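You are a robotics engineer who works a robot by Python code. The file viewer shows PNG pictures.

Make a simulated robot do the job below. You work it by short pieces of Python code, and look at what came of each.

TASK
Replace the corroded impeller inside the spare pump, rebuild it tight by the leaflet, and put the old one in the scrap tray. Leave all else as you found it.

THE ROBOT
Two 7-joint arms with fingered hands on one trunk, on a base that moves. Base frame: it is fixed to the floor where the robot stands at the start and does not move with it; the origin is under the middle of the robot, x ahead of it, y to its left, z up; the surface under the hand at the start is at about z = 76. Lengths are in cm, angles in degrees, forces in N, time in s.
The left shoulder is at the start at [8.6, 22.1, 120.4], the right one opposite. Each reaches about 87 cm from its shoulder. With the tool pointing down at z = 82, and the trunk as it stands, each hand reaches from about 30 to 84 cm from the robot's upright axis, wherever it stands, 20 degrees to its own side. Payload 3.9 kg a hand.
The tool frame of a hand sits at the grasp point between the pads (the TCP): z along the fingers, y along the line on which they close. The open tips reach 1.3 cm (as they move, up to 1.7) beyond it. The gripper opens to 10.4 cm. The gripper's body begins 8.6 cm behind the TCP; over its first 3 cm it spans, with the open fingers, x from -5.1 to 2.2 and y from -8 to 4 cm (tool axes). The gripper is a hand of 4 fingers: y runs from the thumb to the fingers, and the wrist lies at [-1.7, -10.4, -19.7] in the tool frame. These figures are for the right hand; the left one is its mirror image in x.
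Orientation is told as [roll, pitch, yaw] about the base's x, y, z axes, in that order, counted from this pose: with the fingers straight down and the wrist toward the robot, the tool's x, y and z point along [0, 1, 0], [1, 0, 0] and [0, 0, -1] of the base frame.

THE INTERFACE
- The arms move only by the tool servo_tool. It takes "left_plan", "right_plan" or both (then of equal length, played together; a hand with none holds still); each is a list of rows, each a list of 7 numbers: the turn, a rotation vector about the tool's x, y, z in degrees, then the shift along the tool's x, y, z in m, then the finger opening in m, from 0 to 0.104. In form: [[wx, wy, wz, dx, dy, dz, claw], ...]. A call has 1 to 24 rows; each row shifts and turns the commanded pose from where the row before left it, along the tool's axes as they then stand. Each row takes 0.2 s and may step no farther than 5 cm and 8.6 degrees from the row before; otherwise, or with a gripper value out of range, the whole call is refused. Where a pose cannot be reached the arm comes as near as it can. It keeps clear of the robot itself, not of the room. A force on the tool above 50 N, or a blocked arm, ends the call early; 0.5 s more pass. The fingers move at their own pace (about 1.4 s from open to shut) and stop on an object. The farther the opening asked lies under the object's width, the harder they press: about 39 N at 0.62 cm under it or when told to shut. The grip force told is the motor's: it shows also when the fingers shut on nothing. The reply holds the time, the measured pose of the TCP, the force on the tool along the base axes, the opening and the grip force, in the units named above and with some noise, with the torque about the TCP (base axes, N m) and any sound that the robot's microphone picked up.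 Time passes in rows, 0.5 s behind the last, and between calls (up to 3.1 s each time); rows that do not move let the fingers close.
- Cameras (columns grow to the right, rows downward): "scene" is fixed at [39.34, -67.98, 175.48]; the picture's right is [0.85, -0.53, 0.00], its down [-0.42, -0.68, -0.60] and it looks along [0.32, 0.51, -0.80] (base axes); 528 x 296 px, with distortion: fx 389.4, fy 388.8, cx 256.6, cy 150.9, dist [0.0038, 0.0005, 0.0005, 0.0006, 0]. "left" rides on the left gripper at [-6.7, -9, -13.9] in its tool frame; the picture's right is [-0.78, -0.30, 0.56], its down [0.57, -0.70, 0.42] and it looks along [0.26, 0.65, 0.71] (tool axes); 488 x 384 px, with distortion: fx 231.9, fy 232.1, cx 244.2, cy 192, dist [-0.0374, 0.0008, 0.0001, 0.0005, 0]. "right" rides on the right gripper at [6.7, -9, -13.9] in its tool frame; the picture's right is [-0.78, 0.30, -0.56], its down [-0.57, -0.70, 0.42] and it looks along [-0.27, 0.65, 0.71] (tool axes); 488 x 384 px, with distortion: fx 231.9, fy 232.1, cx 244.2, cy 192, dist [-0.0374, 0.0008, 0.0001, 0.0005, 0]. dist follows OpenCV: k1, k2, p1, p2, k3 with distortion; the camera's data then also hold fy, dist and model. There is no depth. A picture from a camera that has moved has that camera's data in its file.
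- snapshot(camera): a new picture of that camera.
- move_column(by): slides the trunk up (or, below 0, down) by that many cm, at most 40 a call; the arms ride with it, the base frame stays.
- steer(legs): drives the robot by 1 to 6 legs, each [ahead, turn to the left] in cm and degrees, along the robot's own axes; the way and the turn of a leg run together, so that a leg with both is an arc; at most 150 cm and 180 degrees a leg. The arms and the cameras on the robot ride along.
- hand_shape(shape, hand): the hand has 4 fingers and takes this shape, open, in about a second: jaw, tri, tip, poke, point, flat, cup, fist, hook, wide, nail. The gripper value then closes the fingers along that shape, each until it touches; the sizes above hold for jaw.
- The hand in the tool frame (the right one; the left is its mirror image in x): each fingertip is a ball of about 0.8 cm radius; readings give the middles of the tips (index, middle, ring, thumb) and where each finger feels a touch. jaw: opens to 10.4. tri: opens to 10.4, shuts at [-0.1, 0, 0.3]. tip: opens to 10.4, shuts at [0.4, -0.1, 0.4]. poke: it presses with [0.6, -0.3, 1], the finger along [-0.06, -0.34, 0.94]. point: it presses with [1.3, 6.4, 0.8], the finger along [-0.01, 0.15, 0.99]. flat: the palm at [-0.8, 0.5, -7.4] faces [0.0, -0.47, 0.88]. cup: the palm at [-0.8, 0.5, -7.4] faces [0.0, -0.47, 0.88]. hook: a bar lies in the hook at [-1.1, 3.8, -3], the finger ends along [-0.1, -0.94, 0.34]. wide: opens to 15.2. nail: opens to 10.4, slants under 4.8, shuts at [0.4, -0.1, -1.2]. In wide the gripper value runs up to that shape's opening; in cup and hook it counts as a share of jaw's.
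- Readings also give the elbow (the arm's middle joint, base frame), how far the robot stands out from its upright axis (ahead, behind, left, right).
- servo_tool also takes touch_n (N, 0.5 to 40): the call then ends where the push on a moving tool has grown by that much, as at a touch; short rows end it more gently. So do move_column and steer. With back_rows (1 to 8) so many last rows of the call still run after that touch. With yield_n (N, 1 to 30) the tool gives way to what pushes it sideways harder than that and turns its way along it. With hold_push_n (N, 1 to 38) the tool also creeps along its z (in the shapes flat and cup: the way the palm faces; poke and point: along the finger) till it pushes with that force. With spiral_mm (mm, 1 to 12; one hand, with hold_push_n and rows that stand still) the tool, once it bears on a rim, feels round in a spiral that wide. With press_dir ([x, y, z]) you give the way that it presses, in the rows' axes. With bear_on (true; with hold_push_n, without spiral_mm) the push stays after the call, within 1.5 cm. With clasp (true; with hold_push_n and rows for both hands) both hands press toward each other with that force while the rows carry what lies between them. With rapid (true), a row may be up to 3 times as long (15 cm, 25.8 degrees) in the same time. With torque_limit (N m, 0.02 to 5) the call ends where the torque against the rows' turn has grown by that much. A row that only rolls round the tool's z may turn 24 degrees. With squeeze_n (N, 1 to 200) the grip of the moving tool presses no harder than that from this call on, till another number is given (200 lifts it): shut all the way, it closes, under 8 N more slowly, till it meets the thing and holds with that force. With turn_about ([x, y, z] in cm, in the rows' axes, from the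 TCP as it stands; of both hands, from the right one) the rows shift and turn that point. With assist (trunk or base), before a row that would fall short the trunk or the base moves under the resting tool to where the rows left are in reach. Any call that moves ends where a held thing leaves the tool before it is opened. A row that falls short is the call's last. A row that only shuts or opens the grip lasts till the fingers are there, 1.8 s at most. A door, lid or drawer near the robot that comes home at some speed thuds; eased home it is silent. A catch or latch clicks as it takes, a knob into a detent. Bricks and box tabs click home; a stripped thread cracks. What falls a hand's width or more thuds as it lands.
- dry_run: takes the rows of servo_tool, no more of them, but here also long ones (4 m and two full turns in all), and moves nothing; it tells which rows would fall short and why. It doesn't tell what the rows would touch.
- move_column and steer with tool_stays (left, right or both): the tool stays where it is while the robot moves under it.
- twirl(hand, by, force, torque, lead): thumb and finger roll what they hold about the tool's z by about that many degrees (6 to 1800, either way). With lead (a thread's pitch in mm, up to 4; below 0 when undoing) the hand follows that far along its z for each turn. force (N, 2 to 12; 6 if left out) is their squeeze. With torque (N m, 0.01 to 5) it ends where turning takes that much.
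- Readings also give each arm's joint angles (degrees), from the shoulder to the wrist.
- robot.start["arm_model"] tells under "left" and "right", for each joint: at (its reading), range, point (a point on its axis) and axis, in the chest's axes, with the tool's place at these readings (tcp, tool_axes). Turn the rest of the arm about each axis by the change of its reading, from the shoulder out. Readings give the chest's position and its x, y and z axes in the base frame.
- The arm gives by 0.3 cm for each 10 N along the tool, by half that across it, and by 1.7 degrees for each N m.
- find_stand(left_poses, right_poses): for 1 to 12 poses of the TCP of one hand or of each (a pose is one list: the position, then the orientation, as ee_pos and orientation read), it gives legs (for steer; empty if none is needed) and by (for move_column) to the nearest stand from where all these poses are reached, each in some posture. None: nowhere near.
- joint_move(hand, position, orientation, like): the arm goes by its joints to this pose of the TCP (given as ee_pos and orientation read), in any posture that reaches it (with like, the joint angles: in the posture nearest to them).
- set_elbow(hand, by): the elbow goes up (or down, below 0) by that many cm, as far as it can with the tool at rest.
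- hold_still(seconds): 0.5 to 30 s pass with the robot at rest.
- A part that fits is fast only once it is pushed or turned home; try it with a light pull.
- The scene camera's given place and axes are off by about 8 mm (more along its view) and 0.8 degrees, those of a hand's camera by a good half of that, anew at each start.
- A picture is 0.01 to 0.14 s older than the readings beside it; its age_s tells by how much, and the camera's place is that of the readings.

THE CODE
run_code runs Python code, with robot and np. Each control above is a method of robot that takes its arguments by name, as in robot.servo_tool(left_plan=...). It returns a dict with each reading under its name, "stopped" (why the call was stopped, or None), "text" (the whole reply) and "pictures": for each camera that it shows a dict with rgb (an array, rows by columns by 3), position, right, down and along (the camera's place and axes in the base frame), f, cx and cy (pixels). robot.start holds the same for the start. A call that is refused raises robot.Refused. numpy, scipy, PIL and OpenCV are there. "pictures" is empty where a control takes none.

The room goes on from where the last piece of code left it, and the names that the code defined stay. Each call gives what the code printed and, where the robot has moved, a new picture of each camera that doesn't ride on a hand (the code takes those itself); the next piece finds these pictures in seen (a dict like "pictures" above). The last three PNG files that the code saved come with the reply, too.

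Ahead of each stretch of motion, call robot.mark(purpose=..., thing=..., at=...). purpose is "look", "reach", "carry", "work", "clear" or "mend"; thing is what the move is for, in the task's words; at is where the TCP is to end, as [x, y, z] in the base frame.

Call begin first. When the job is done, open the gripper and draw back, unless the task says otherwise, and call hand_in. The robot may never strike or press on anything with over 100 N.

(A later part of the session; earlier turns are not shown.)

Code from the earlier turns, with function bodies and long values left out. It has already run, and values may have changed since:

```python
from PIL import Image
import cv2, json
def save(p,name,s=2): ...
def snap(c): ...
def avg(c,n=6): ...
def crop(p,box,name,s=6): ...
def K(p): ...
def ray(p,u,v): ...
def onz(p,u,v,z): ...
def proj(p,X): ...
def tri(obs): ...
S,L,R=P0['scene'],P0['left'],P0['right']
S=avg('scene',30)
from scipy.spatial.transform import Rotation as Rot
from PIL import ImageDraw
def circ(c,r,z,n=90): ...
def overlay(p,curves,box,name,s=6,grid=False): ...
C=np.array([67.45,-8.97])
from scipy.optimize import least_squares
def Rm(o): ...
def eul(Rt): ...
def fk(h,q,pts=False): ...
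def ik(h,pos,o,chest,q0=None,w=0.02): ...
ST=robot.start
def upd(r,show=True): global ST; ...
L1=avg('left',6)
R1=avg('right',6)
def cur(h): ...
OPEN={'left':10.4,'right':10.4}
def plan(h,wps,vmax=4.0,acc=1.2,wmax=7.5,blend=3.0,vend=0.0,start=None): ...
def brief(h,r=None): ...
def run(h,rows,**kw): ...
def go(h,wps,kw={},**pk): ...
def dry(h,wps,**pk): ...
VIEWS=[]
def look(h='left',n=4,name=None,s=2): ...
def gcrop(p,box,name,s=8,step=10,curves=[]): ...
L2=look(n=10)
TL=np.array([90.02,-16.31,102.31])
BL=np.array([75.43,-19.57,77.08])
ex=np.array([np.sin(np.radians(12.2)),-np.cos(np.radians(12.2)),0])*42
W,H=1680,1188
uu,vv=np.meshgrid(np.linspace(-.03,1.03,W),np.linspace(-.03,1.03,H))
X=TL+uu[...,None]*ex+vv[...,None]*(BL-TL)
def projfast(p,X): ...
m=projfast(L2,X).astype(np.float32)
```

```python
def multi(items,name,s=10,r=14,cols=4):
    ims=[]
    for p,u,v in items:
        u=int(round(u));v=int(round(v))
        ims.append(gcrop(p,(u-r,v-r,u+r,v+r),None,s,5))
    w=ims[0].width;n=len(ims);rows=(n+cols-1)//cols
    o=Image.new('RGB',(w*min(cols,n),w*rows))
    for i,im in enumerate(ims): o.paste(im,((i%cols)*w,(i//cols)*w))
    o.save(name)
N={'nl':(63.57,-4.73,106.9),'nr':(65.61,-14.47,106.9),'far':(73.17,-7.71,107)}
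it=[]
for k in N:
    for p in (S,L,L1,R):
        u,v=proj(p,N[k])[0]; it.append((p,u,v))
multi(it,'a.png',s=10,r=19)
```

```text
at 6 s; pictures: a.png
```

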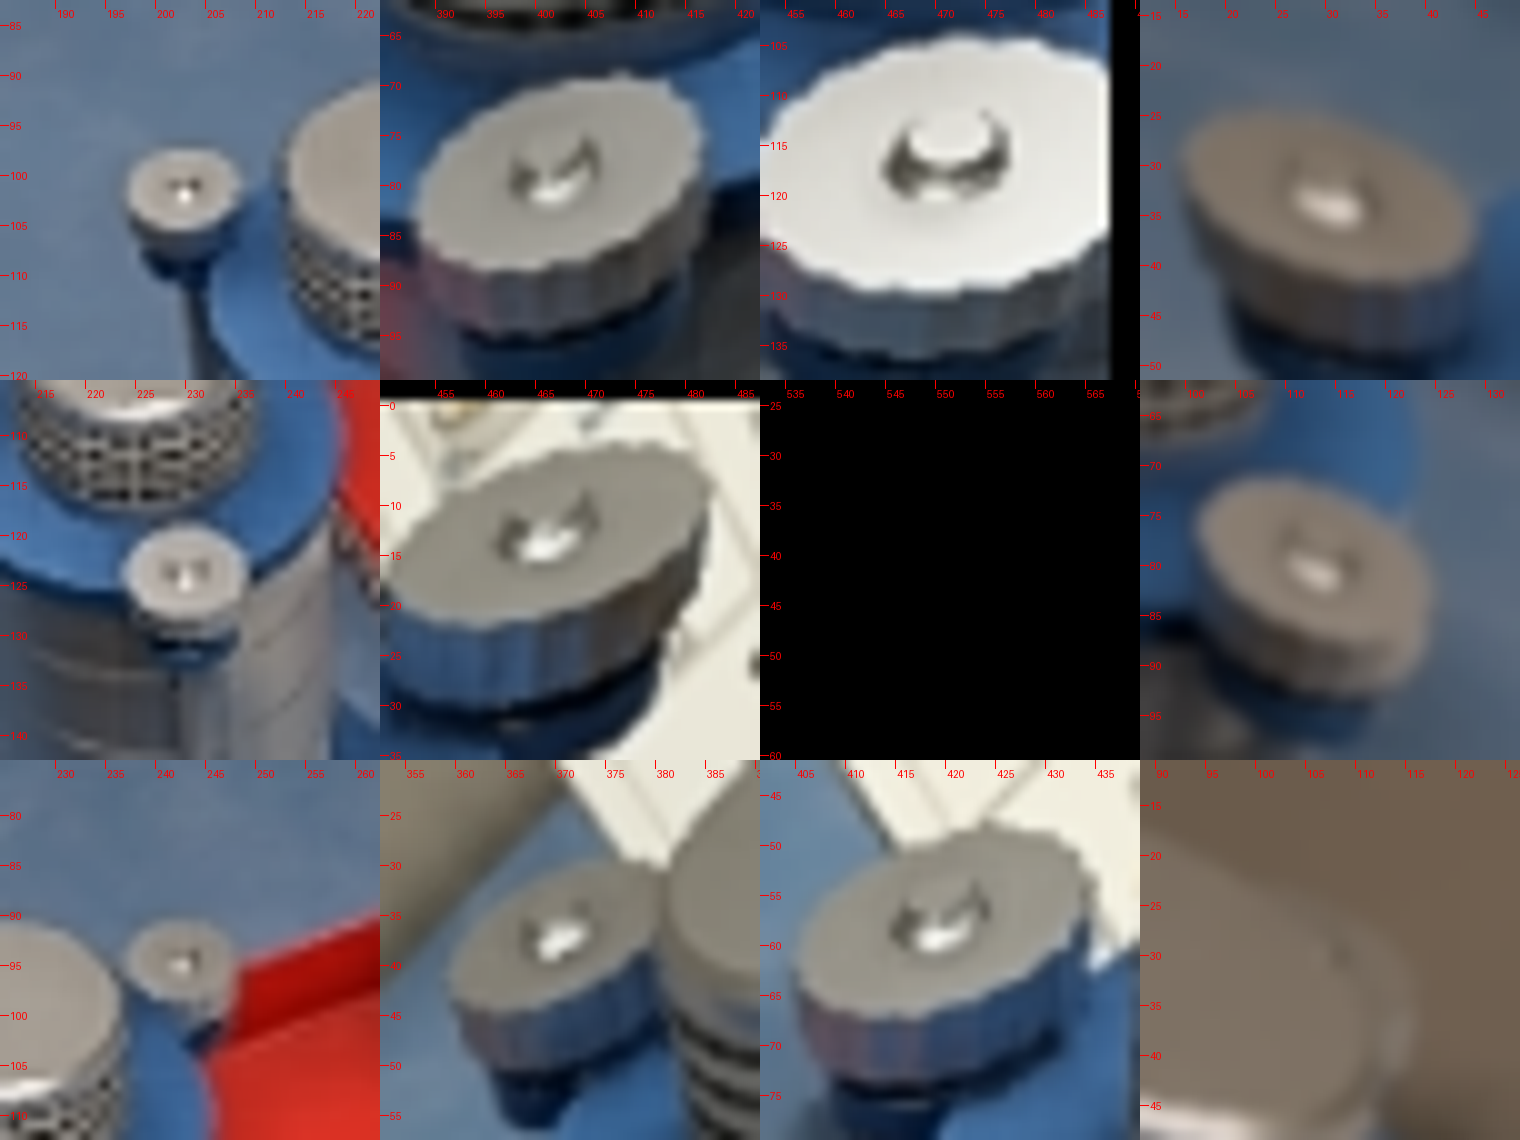

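```python
CAL={'left':np.zeros(6),'right':np.zeros(6),'scene':np.zeros(6)}
for p,c in [(S,'scene'),(L,'left'),(L1,'left'),(L2,'left'),(R,'right'),(R1,'right')]: p['hand']=c
def corr(p,cal=None):
    c=(cal or CAL)[p['hand']]; q=dict(p)
    A=np.array([p['right'],p['down'],p['along']],float).T
    u_,_,vt=np.linalg.svd(A);A=u_@vt
    q['position']=np.array(p['position'])+A@c[:3]
    B=A@Rot.from_rotvec(c[3:],degrees=True).as_matrix()
    q['right'],q['down'],q['along']=B.T; return q
OBS=[('nl',S,202.9,101.4),('nl',L,402.2,78.8),('nl',L1,471.5,117.0),('nl',R,30.4,33.1),('nl',L2,274.5,326.2),
('nr',S,230.1,123.6),('nr',L,466.3,12.9),('nr',R,113,80),('nr',L2,331.4,223.8),
('far',S,242.7,94.6),('far',L,370.2,36.9),('far',L1,419.8,57.5),('far',L2,240.6,230.6),
('bR',L2,371.9,249.7),('bR',R,114.7,178.7),('bL',L,387.5,194.7),('bL',R,32.7,143.9),('bL',L1,417.7,226.7),
('pNR',L2,411.0,277.0),('pNR',R,94.9,202.0),('pNR',S,228.9,205.5),('pFR',R,122,153.2),('pFR',S,265.2,175.6),
('pNL',L,424.8,212.2),('pNL',R,17.8,172.6),('pNL',L2,371.3,355),('pNL',L1,463.5,249.3),('pFL',L,364.3,173),('pFL',L1,388.7,198.7),
('lTL',S,316.6,102.4),('lTL',R,193,57.5),('lTL',L2,235.5,138.7),('lTL',L1,387.2,7.5),('lBL',S,272.2,188.8),('lBL',R,138.5,167.3),('lBL',L2,352.8,222),
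('lBR',S,392.1,292.6),('lBR',L2,434,65.3),('imp',L2,448,218.8),('imp',R,145.5,225.3),('imp',S,255.3,235.2)]
PT0={}
for k in set(o[0] for o in OBS): PT0[k]=tri([(p,u,v) for n,p,u,v in OBS if n==k])[0]
def BA(extra=None,show=True):
    global CAL,PT,C,YAW,RR,ZN
    ks=[k for k in PT0 if k not in('nl','nr','far')]
    def unpack(x):
        cal={'left':x[:6],'right':x[6:12],'scene':x[12:18]}; cx,cy,yaw,rr,zn=x[18:23]
        pt={k:x[23+3*i:26+3*i] for i,k in enumerate(ks)}
        for k,a in (('far',0),('nl',120),('nr',240)): pt[k]=np.array([cx+rr*np.cos(np.radians(yaw+a)),cy+rr*np.sin(np.radians(yaw+a)),zn])
        return cal,pt
    def f(x):
        cal,pt=unpack(x);res=[]
        for n,p,u,v in OBS: res+=list((projfast(corr(p,cal),pt[n])-[u,v])/0.5)
        res+=list(x[:3]/0.27)+list(x[3:6]/0.3)+list(x[6:9]/0.27)+list(x[9:12]/0.3)+list(x[12:15]/0.5)+list(x[15:18]/0.5)
        if extra: res+=list(extra(x,pt,cal))
        return np.array(res)
    x0=np.r_[CAL['left'],CAL['right'],CAL['scene'],67.4,-9,12.2,5.8,107,np.concatenate([PT0[k] for k in ks])]
    s=least_squares(f,x0,loss='soft_l1',f_scale=2); CAL,PT=unpack(s.x); C=s.x[18:20];YAW,RR,ZN=s.x[20:23]
    sd=np.sqrt(np.diag(np.linalg.inv(s.jac.T@s.jac)))
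    if show:
        print({k:v.round(2) for k,v in CAL.items()}); print('pump',s.x[18:23].round(2),sd[18:23].round(2))
        print({k:v.round(2) for k,v in PT.items()}); e=s.fun[:2*len(OBS)].reshape(-1,2)*.5
        print('rms',np.sqrt((e**2).mean()).round(2),[(OBS[i][0],OBS[i][1]['hand'],e[i].round(1)) for i in range(len(OBS)) if np.abs(e[i]).max()>1])
BA()
cv=[circ(C,2.8,109.3),circ(C,5,105.3),circ(C,2.8,105.3),circ(C,4.6,89.8)]+[circ(PT[k],1.45,ZN) for k in('nl','nr','far')]
gcrop(corr(L2),(220,195,400,360),'a.png',7,curves=cv);gcrop(corr(L1),(385,10,488,220),'b.png',6,curves=cv);gcrop(corr(R),(0,0,140,180),'c.png',7,curves=cv)
```

```text
{'left': array([ 0.07,  0.2 ,  0.44, -0.16,  0.21,  0.5 ]), 'right': array([ 0.32,  0.26, -0.79, -0.14,  0.28, -0.14]), 'scene': array([-0.12,  0.29, -0.19,  0.25,  0.21, -0.49])}
pump [ 67.42  -8.72  12.28   5.79 106.78] [0.28 0.2  0.22 0.03 0.31]
{'imp': array([ 63.33, -29.51,  77.11]), 'bL': array([65.43, -0.39, 77.04]), 'bR': array([ 69.26, -17.34,  76.9 ]), 'lBR': array([ 84.26, -60.4 ,  77.41]), 'pNL': array([58.62, -3.27, 76.82]), 'lTL': array([ 90.12, -16.32, 102.78]), 'pFL': array([73.66, -0.33, 75.81]), 'lBL': array([ 75.36, -19.62,  77.29]), 'pFR': array([ 76.34, -14.27,  76.77]), 'pNR': array([ 61.86, -17.64,  76.78]), 'far': array([ 73.08,  -7.49, 106.78]), 'nl': array([ 63.53,  -4.44, 106.78]), 'nr': array([ 65.66, -14.23, 106.78])}
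rms 0.26 []
at 6 s; pictures: a.png, b.png, c.png
```

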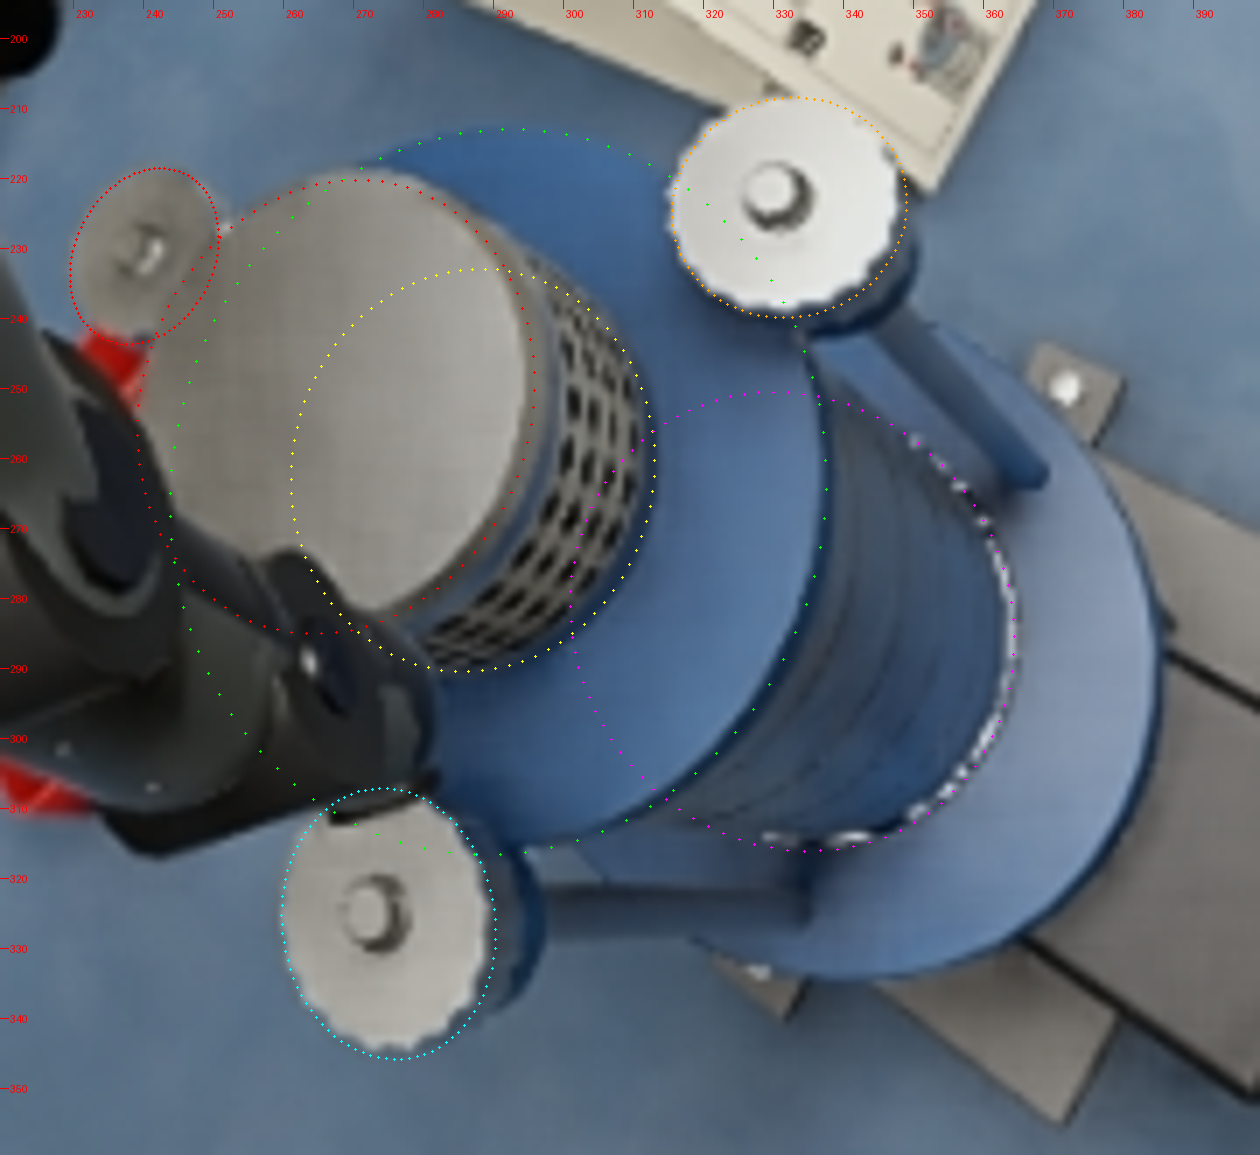

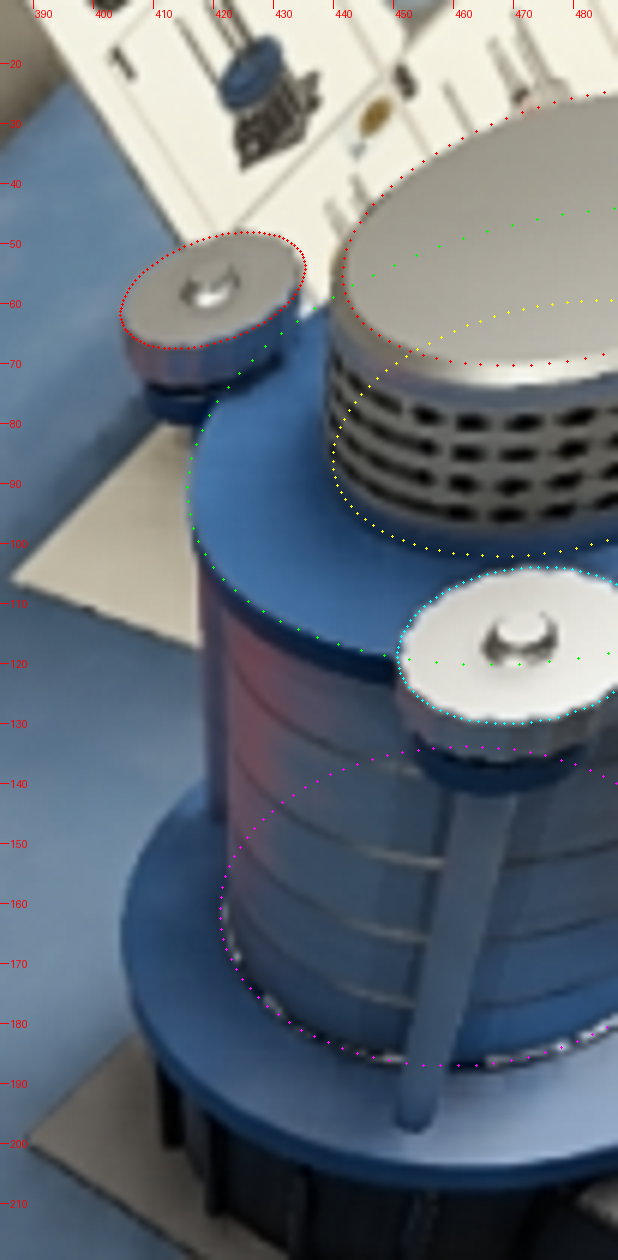

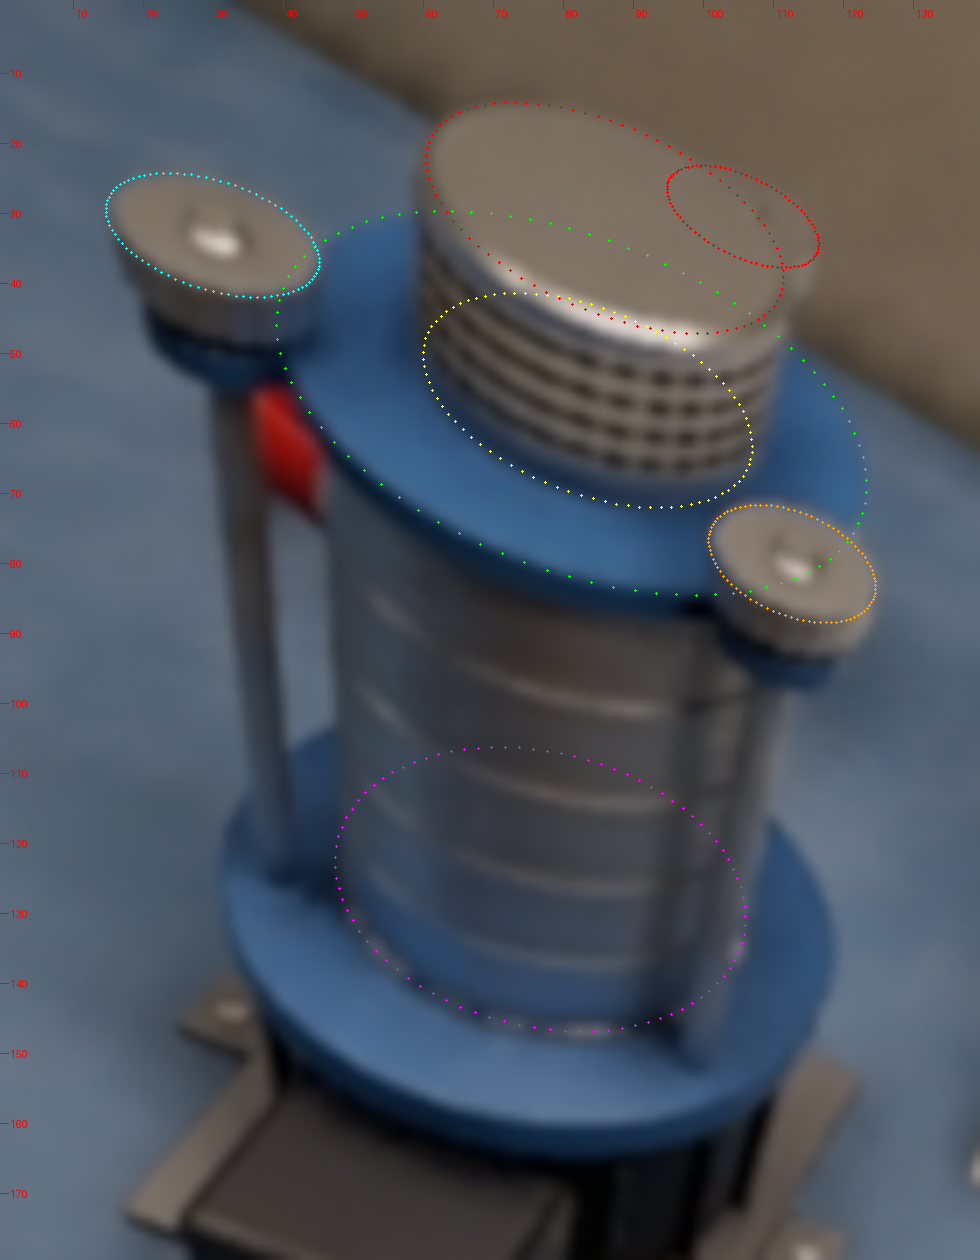

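```python
def grip(h,g,n=1,**kw): return run(h,[[0,0,0,0,0,0,g/100]]*n,**kw)
def tipsW(h):
    p,Rr=cur(h); return p+np.array(ST[h+'_fingertips'])@Rr.T
go('left',[((67.42,-8.75,111),(0,0,-24),7.2),((67.42,-8.75,108.3),None,None)],vmax=2,acc=0.8)
grip('left',0,3,squeeze_n=15)
print(tipsW('left').round(2))
look(name='left.png');
```

```text
t 7.4 stopped: None | ee_pos=[67.58, -8.76, 108.24] orientation=[-0.1, -0.2, -24.4] wrist_force=[-0.7, -0.2, 0.7] wrist_torque=[0.02, -0.01, -0.01] grip_width=7.12 gripper_force=0.0 shape=tri fingertips=[[-1.07, 4.36, 0.43], [1.12, 4.48, 0.41], [3.01, -0.71, -5.39], [0.03, -4.45, 0.35]] joint angles=[72.8, 29.0, -54.2, 101.0, 49.6, -85.1, 53.5]
  extra {"left joints allow a turn about the tool's z of": [110.0, -110.0]}
 t 9.1 stopped: None | ee_pos=[67.59, -8.75, 108.26] orientation=[-0.1, -0.2, -24.3] wrist_force=[-0.1, -0.9, 0.0] mean force=[0.23, -0.2, 0.03] wrist_torque=[-0.02, -0.02, 0.03] grip_width=4.97 gripper_force=14.5 shape=tri fingertips=[[-1.02, 3.17, 0.45], [1.06, 3.13, 0.33], [3.01, -0.65, -5.95], [0.02, -3.71, 0.31]] touch=[[-0.89, 2.53, 0.38], [0.9, 2.64, 0.43], None, [-0.16, -3.19, 0.33]] joint angles=[72.7, 29.0, -54.1, 101.0, 49.6, -85.1, 53.5]
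  extra {"left joints allow a turn about the tool's z of": [110.0, -110.0]}
[[ 70.06 -10.99 107.82]
 [ 70.88  -9.07 107.94]
 [ 68.22  -5.72 114.2 ]
 [ 64.22  -7.21 107.94]]
at 9 s; pictures: scene, left.png
```

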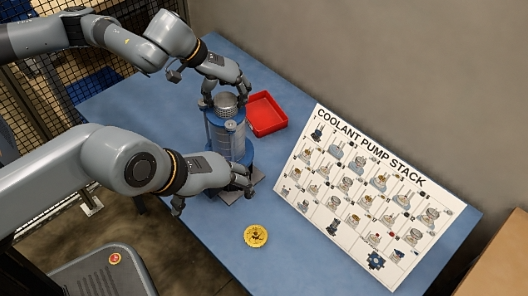

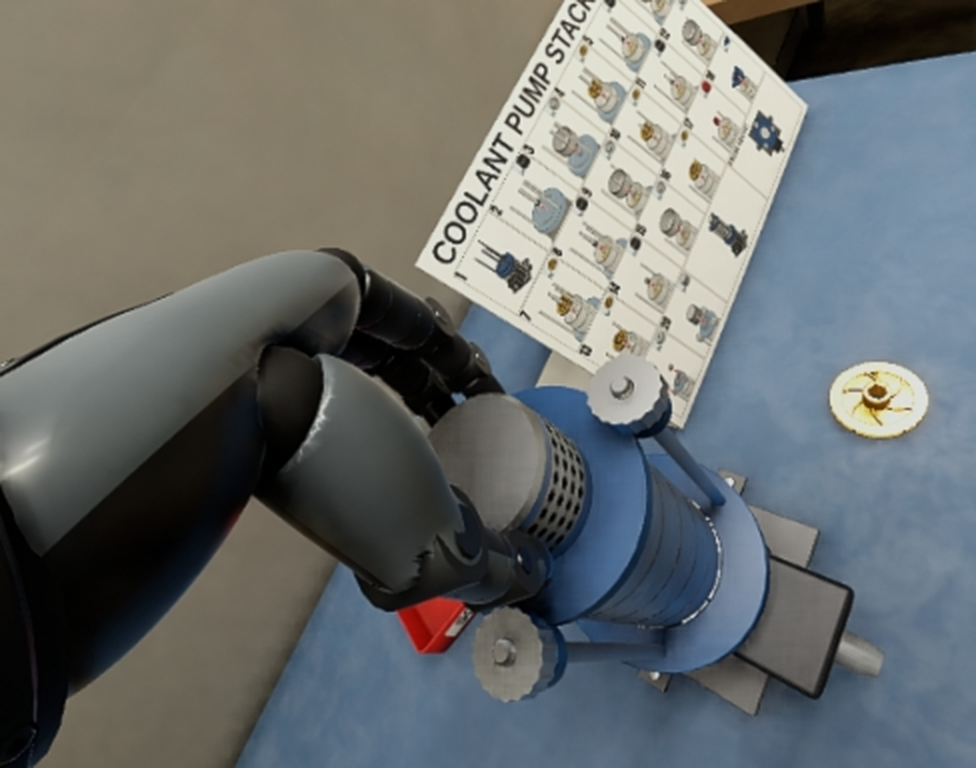

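```python
def cc(T):
    A=2*(T[1:,:2]-T[0,:2]);b=(T[1:,:2]**2).sum(1)-(T[0,:2]**2).sum(); c=np.linalg.solve(A,b); return c,np.linalg.norm(T[0,:2]-c)
print(cc(tipsW('left')[[0,1,3]]))
REC={}
def rec(name,h='left'):
    REC[name]=dict(pos=np.array(ST[h+'_ee_pos']),ori=np.array(ST[h+'_orientation']),tips=np.array(ST[h+'_fingertips']),w=ST[h+'_grip_width'],view=VIEWS[-1])
rec('strainer_pump')
def up(h,dz,step=0.4,g=None,**kw):
    n=max(1,int(np.ceil(abs(dz)/step-1e-6))); p,Rr=cur(h); d=Rr.T@np.array([0,0,dz/n])/100
    return run(h,[[0,0,0,*map(float,d),(OPEN[h] if g is None else g)/100]]*n,**kw)
robot.mark(purpose='work',thing='strainer of the pump',at=[67.6,-8.75,111.3])
up('left',3.0,0.3,touch_n=12)
look(name='left.png'); save(snap('right'),'right.png')
```

```text
(array([67.3889721 , -8.70945752]), np.float64(3.5096001964136083))
 t 11.4 stopped: None | ee_pos=[67.47, -8.81, 111.52] orientation=[-0.1, -0.2, -24.3] wrist_force=[-1.0, -0.2, -0.7] wrist_torque=[0.0, -0.03, 0.01] grip_width=4.91 gripper_force=14.6 shape=tri fingertips=[[-0.99, 2.99, 0.34], [1.06, 3.13, 0.33], [3.02, -0.51, -6.46], [0.02, -3.71, 0.31]] touch=[[-0.97, 2.51, 0.42], [0.85, 2.57, 0.5], None, [-0.2, -3.26, 0.29]] joint angles=[75.5, 28.7, -51.8, 100.1, 52.1, -87.7, 52.6]
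  extra {"left joints allow a turn about the tool's z of": [110.0, -110.0], 'heard': 'pop'}
at 11 s; pictures: scene, left.png, right.png
```

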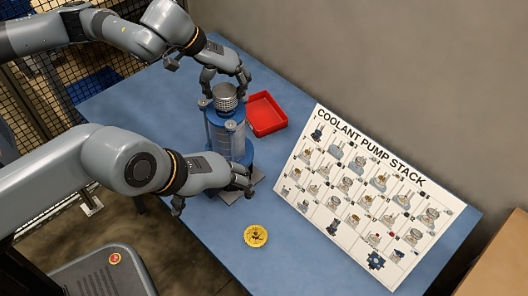

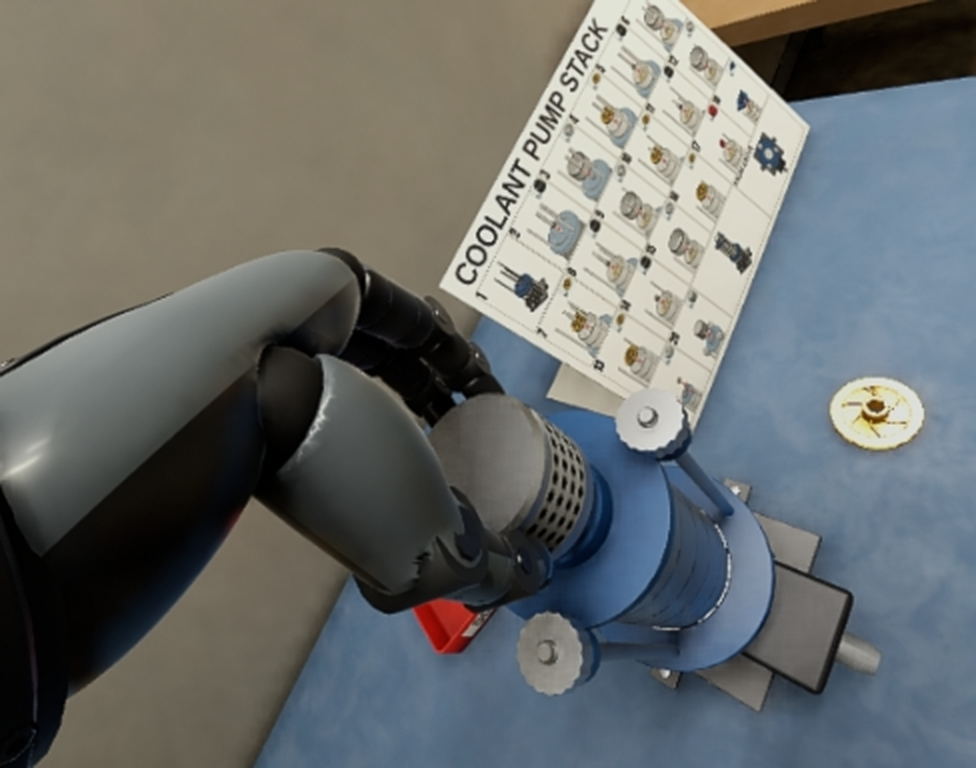

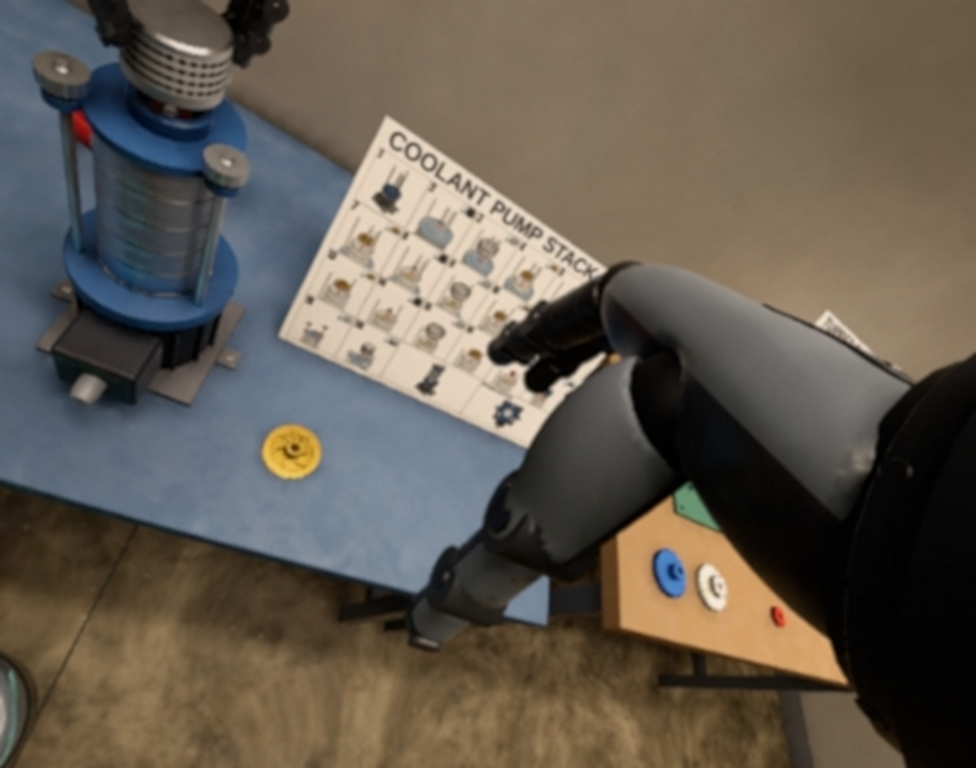

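```python
YW=-24
SPOT={'strainer':(53,14)}
x,y=SPOT['strainer']
robot.mark(purpose='carry',thing='strainer of the pump',at=[x,y,79])
go('left',[((67.4,-8.7,114),None,None),((58,6,112),(0,0,YW),None),((x,y,92),None,None),((x,y,80.8),None,None)],blend=6,vmax=4.5)
look(name='left.png')
up('left',-2.8,0.2,touch_n=2.5)
```

```text
t 15.1 stopped: None | ee_pos=[52.74, 14.04, 81.01] orientation=[0.1, 0.3, -23.9] wrist_force=[-0.4, 0.4, -0.7] wrist_torque=[-0.01, -0.02, -0.02] grip_width=4.9 gripper_force=15.0 shape=tri fingertips=[[-0.99, 2.99, 0.34], [1.17, 2.95, 0.38], [3.03, -0.44, -6.42], [0.02, -3.71, 0.31]] touch=[[-0.91, 2.47, 0.43], [0.87, 2.57, 0.37], None, [-0.13, -3.19, 0.3]] joint angles=[4.8, 55.9, -45.5, 130.3, 15.8, -58.3, 42.2]
  extra {"left joints allow a turn about the tool's z of": [240.0, -100.0]}
 t 17.7 stopped: stopped in row 11 (left hand): the force on the tool changed by as much as was asked; the commanded pose now lies on the row's line, as far along as the tool got | ee_pos=[52.84, 14.04, 79.0] orientation=[0.1, 0.3, -23.9] wrist_force=[0.3, -0.8, 1.6] wrist_torque=[-0.02, 0.01, 0.01] grip_width=4.97 gripper_force=15.0 shape=tri fingertips=[[-0.99, 2.99, 0.34], [1.06, 3.03, 0.29], [3.03, -0.44, -6.42], [0.02, -3.71, 0.31]] touch=[[-0.87, 2.43, 0.52], [0.86, 2.56, 0.27], None, [-0.12, -3.19, 0.28]] joint angles=[4.1, 54.5, -46.6, 127.4, 14.0, -56.1, 41.8]
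  extra {"left joints allow a turn about the tool's z of": [240.0, -100.0], 'stopped in row 11 (left hand)': "the force on the tool changed by as much as was asked; the commanded pose now lies on the row's line, as far along as the tool got"}
at 18 s; pictures: scene, left.png
```

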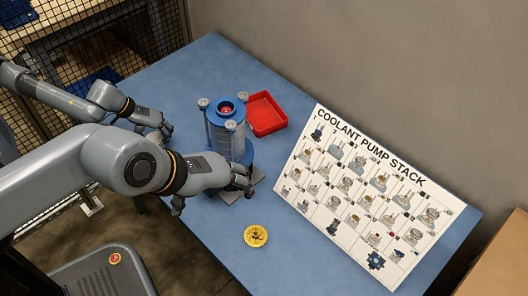

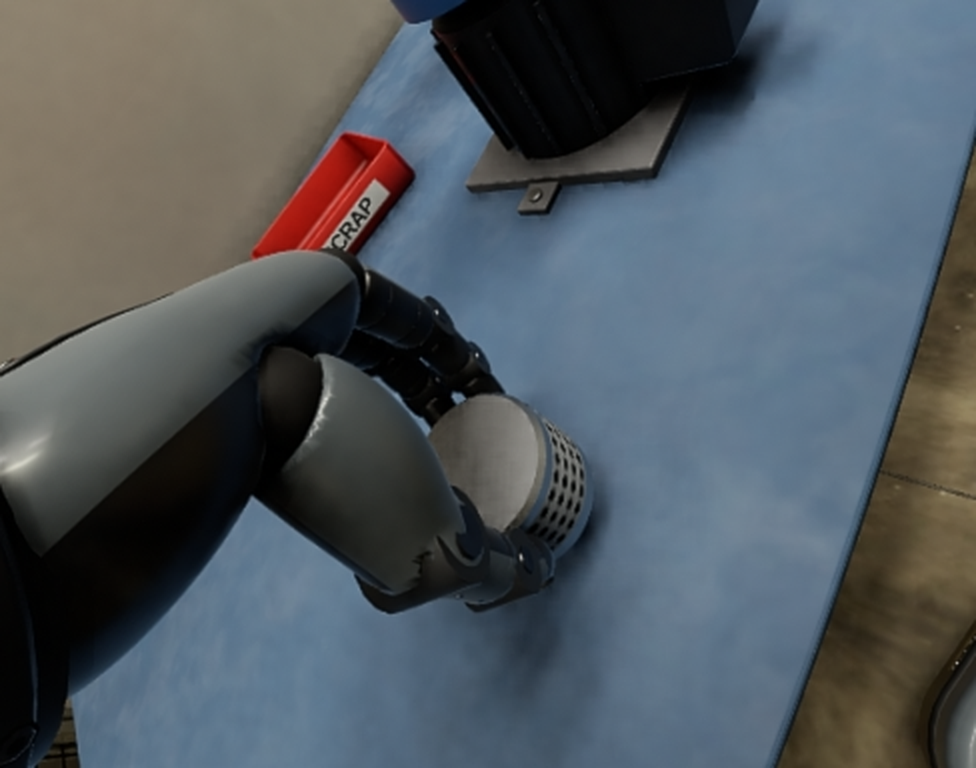

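```python
look(); rec('strainer_table')
def brief(h,r=None):
    r=r or ST
    g=lambda k:r.get(h+'_'+k)
    print(f" t{r['time']} pos{g('ee_pos')} ori{g('orientation')} F{g('mean force') or g('wrist_force')} T{g('wrist_torque')} w{g('grip_width')} gf{g('gripper_force')} tips{g('fingertips')} touch{g('touch')} q{g('joint angles')}")
    if r['stopped']: print('  STOP:',r['stopped'][:200])
    known=set(robot.start.keys())
    ex={k:v for k,v in r.items() if k not in known and not k.startswith(('left_','right_','stopped','left joints','right joints'))}
    if ex: print('  extra',ex)
    lines=[l for l in r['text'].split('\n') if l.split(':')[0] not in r]
    if lines: print('  ',lines)
robot.mark(purpose='clear',thing='strainer of the pump',at=[52.8,14,85])
grip('left',7.2)
robot.mark(purpose='reach',thing='near left thumb nut',at=[63.5,-4.45,106.9])
go('left',[((52.8,14,92),None,None),((56,8,112),None,None),((63.5,-4.45,112),(0,0,-10),None)],blend=7,vmax=4.5)
upd(robot.hand_shape(shape='tip',hand='left')); OPEN['left']=10.4; brief('left')
L3=look(n=8,name='left.png')
gcrop(corr(L3),(200,140,380,320),'a.png',7,curves=[circ(PT[k],1.4,ZN) for k in('nl','nr','far')]+[circ(C,2.1,106.7),circ(C,2.1,105.5)])
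gcrop(corr(avg('right')|{'hand':'right'}),(0,0,140,110),'c.png',8,curves=[circ(PT[k],1.4,ZN) for k in('nl','nr','far')]+[circ(C,2.1,106.7),circ(C,2.1,105.5)])
```

```text
t19.2 pos[52.97, 14.14, 79.14] ori[0.1, 0.3, -23.9] F[-0.15, 0.09, 0.23] T[0.03, 0.0, 0.02] w7.28 gf0.1 tips[[-1.09, 4.28, 0.43], [1.09, 4.39, 0.44], [2.95, -0.73, -5.45], [-0.01, -4.48, 0.28]] touchNone q[4.3, 54.3, -46.7, 127.3, 14.0, -56.1, 41.8]
 t22.5 pos[63.44, -4.41, 111.92] ori[0.0, 0.0, -10.2] F[0.2, 0.2, -0.8] T[0.01, -0.03, -0.02] w7.28 gf0.0 tips[[-1.09, 4.28, 0.43], [1.09, 4.39, 0.44], [3.01, -0.64, -5.41], [-0.01, -4.48, 0.28]] touchNone q[69.9, 31.0, -48.0, 112.5, 46.4, -102.2, 67.0]
 t23.4 pos[63.44, -4.37, 111.91] ori[0.0, -0.1, -10.2] F[-0.4, 0.9, 0.1] T[0.01, 0.03, 0.01] w9.62 gf0.1 tips[[-1.22, 5.78, 0.31], [1.08, -0.36, -4.42], [3.01, -0.64, -5.41], [0.02, -5.91, 0.07]] touchNone q[69.8, 31.1, -48.0, 112.6, 46.3, -102.2, 67.0]
at 27 s; pictures: scene, left.png, a.png, c.png
```

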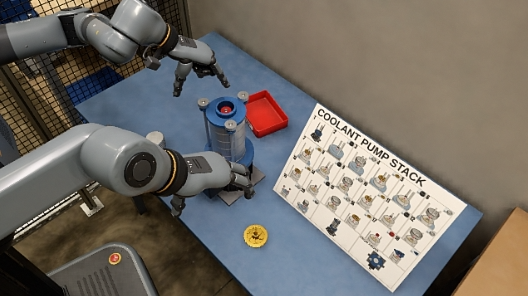

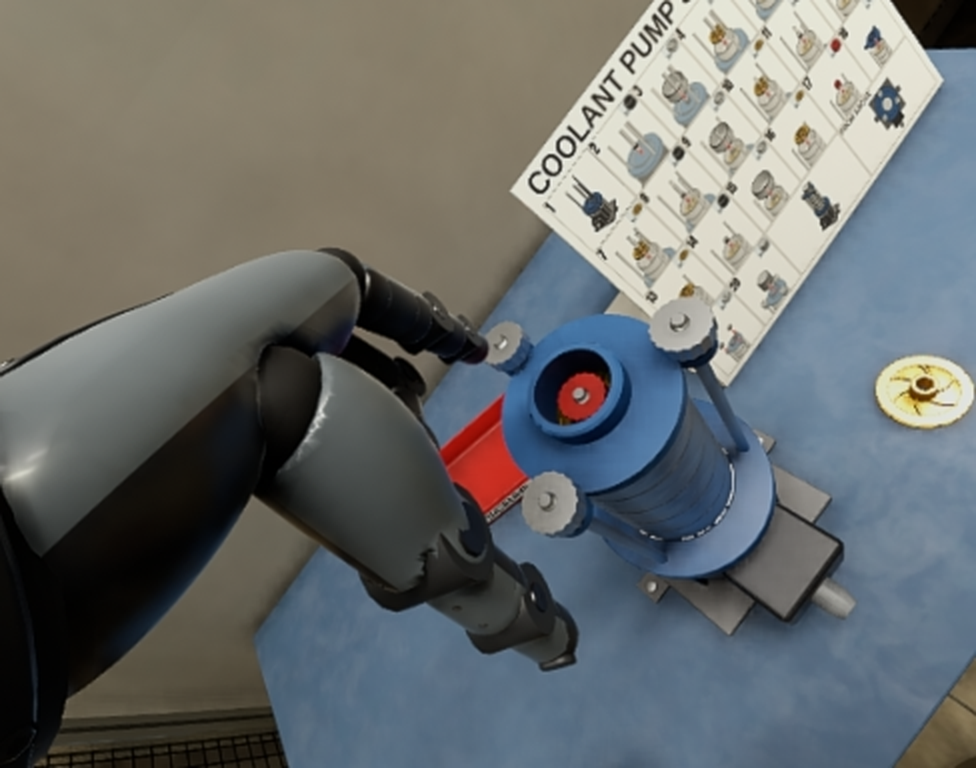

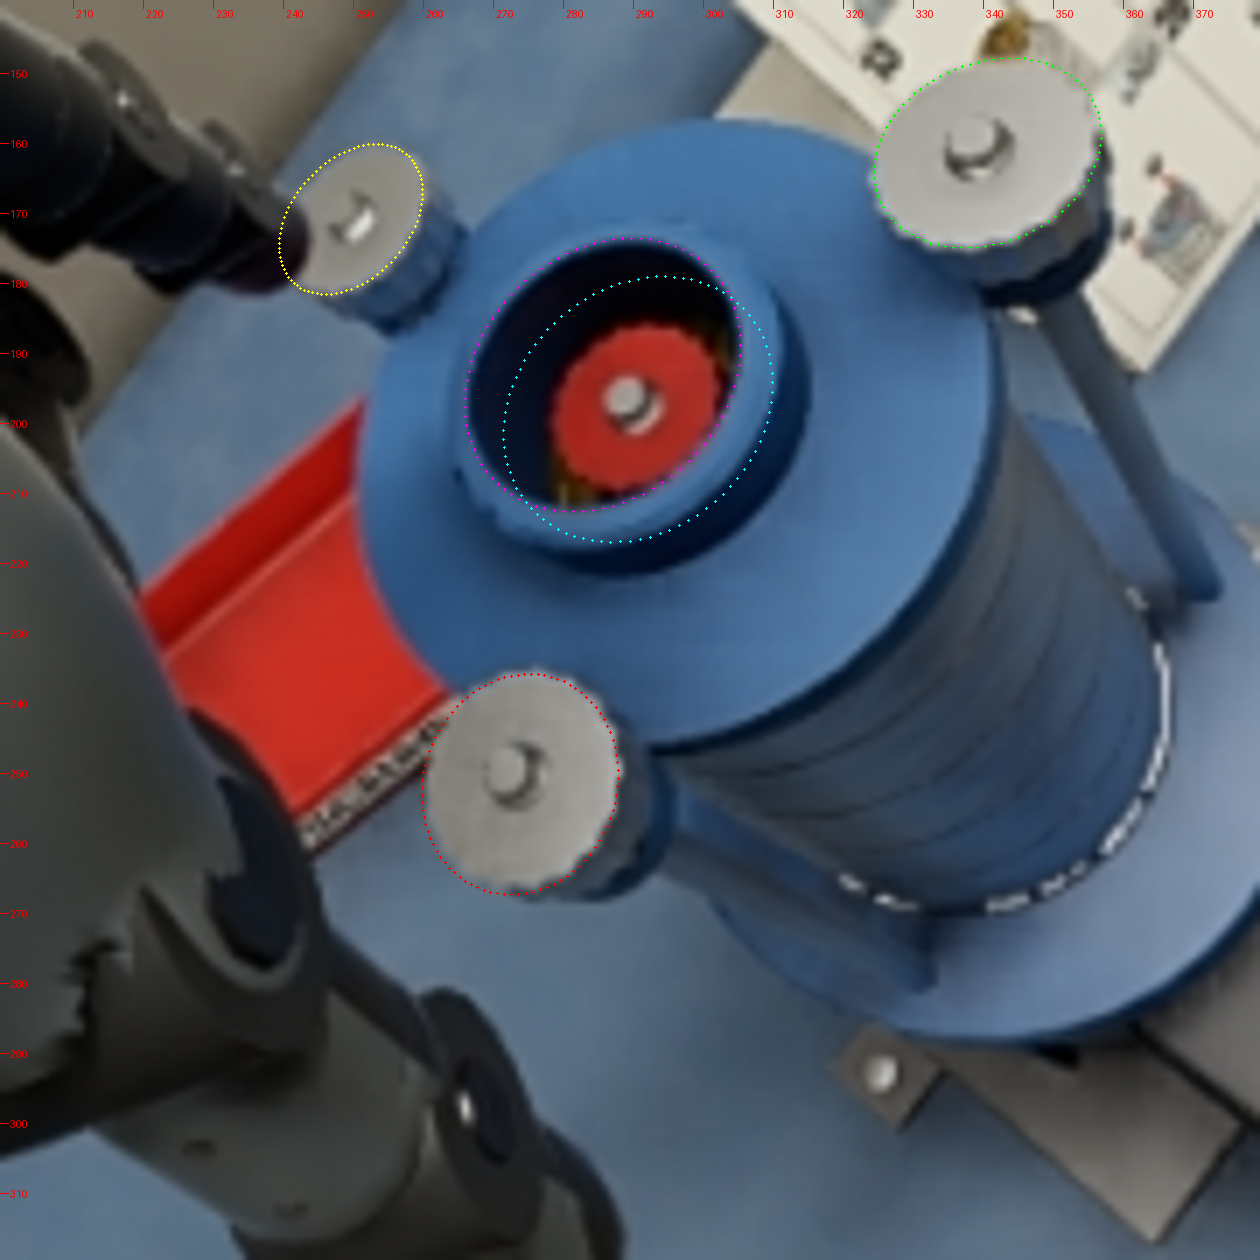

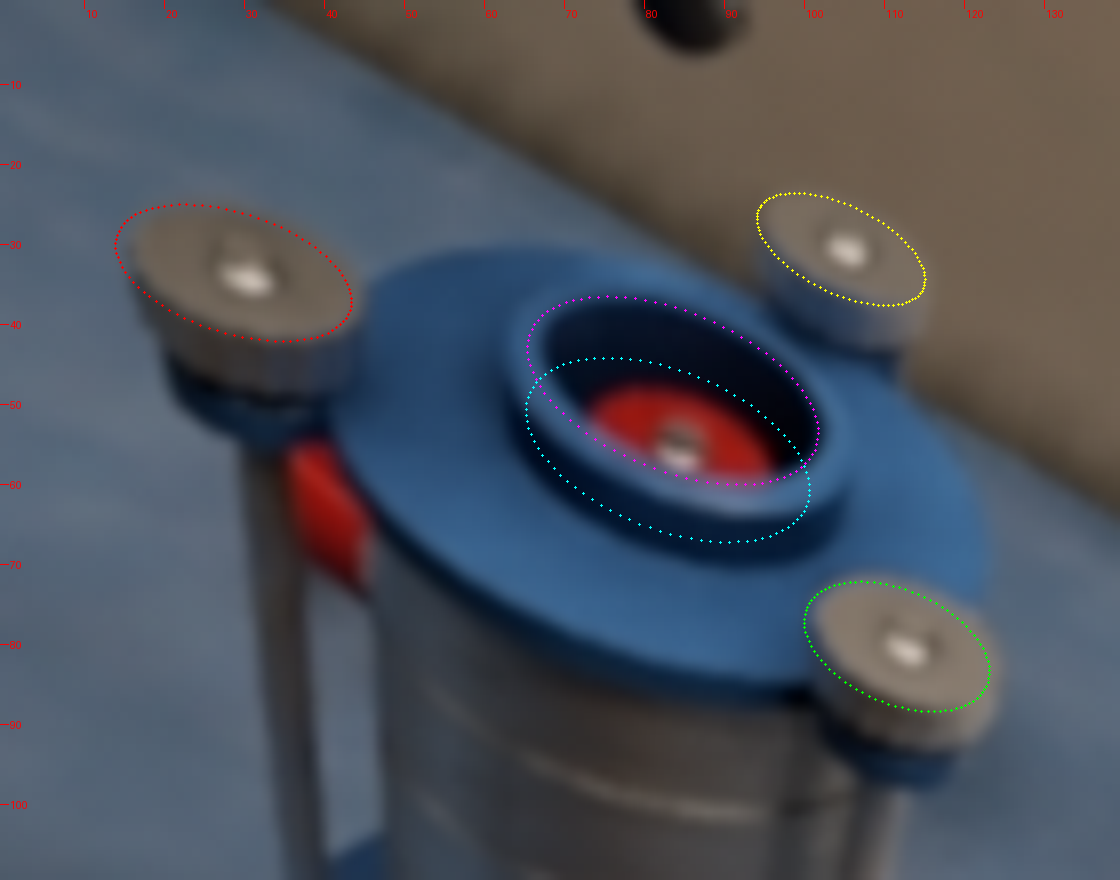

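```python
C=np.array([67.39,-8.72])
ROD={k:C+5.8*np.array([np.cos(np.radians(YAW+a)),np.sin(np.radians(YAW+a))]) for k,a in(('far',0),('nl',120),('nr',240))}
def tcp_for(xy,z,yaw,off=(-0.44,-0.1)):
    return np.array([xy[0],xy[1],z])-Rm((0,0,yaw))@np.array([off[0],off[1],0])
t=tcp_for(ROD['nl'],106.9,5); print(t)
go('left',[(t+[0,0,3.0],(0,0,5),4.3),(t+[0,0,1.7],None,None)],vmax=1.5,acc=0.6,wmax=4,blend=0.8)
brief('left')
go('left',[(t,(0,0,5),4.3)],vmax=0.5,acc=0.3,kw=dict(touch_n=3))
grip('left',0,2,squeeze_n=6)
T=tipsW('left');print(T.round(2),(T[0]+T[3])/2,ROD['nl'])
p=look(n=6);gcrop(corr(p),(200,160,340,300),'a.png',8,curves=[circ(ROD['nl'],1.4,ZN)])
gcrop(corr(avg('right')|{'hand':'right'}),(0,0,100,80),'c.png',10)
```

```text
[ 63.54903712  -3.98197155 106.9       ]
 t30.7 pos[63.54, -4.13, 108.69] ori[0.0, -0.1, 5.0] F[0.0, -0.3, -0.5] T[0.01, -0.03, 0.04] w4.55 gf7.3 tips[[-0.89, 2.8, 0.34], [1.09, -0.31, -4.6], [3.01, -0.64, -5.41], [-0.02, -3.2, 0.27]] touchNone q[75.1, 34.1, -58.9, 112.7, 47.7, -103.3, 86.8]
 t30.7 pos[63.54, -4.13, 108.69] ori[0.0, -0.1, 5.0] F[0.0, -0.3, -0.5] T[0.01, -0.03, 0.04] w4.55 gf7.3 tips[[-0.89, 2.8, 0.34], [1.09, -0.31, -4.6], [3.01, -0.64, -5.41], [-0.02, -3.2, 0.27]] touchNone q[75.1, 34.1, -58.9, 112.7, 47.7, -103.3, 86.8]
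 t32.0 pos[63.56, -3.88, 106.93] ori[0.0, -0.1, 4.9] F[-1.1, -0.7, -0.3] T[0.02, 0.01, 0.01] w4.25 gf0.1 tips[[-0.89, 2.8, 0.34], [1.1, -0.27, -4.47], [3.01, -0.64, -5.41], [0.03, -3.04, 0.3]] touchNone q[73.2, 34.4, -60.2, 113.3, 45.8, -102.0, 87.2]
 t33.9 pos[63.53, -3.91, 106.97] ori[0.0, -0.2, 4.9] F[-0.4, -0.26, 0.23] T[0.01, -0.02, 0.02] w2.51 gf3.1 tips[[-0.77, 1.94, 0.35], [1.13, -0.28, -5.3], [2.96, -0.71, -5.97], [0.02, -2.16, 0.34]] touch[[-0.62, 1.48, 0.39], None, None, [0.0, -1.5, 0.31]] q[73.2, 34.4, -60.2, 113.3, 45.8, -102.0, 87.2]
[[ 65.53  -4.51 106.63]
 [ 63.14  -2.81 112.27]
 [ 62.55  -1.02 112.94]
 [ 61.38  -4.07 106.62]] [ 63.4536339   -4.29292242 106.62461813] [63.48776618 -4.42901279]
at 34 s; pictures: scene, a.png, c.png
```

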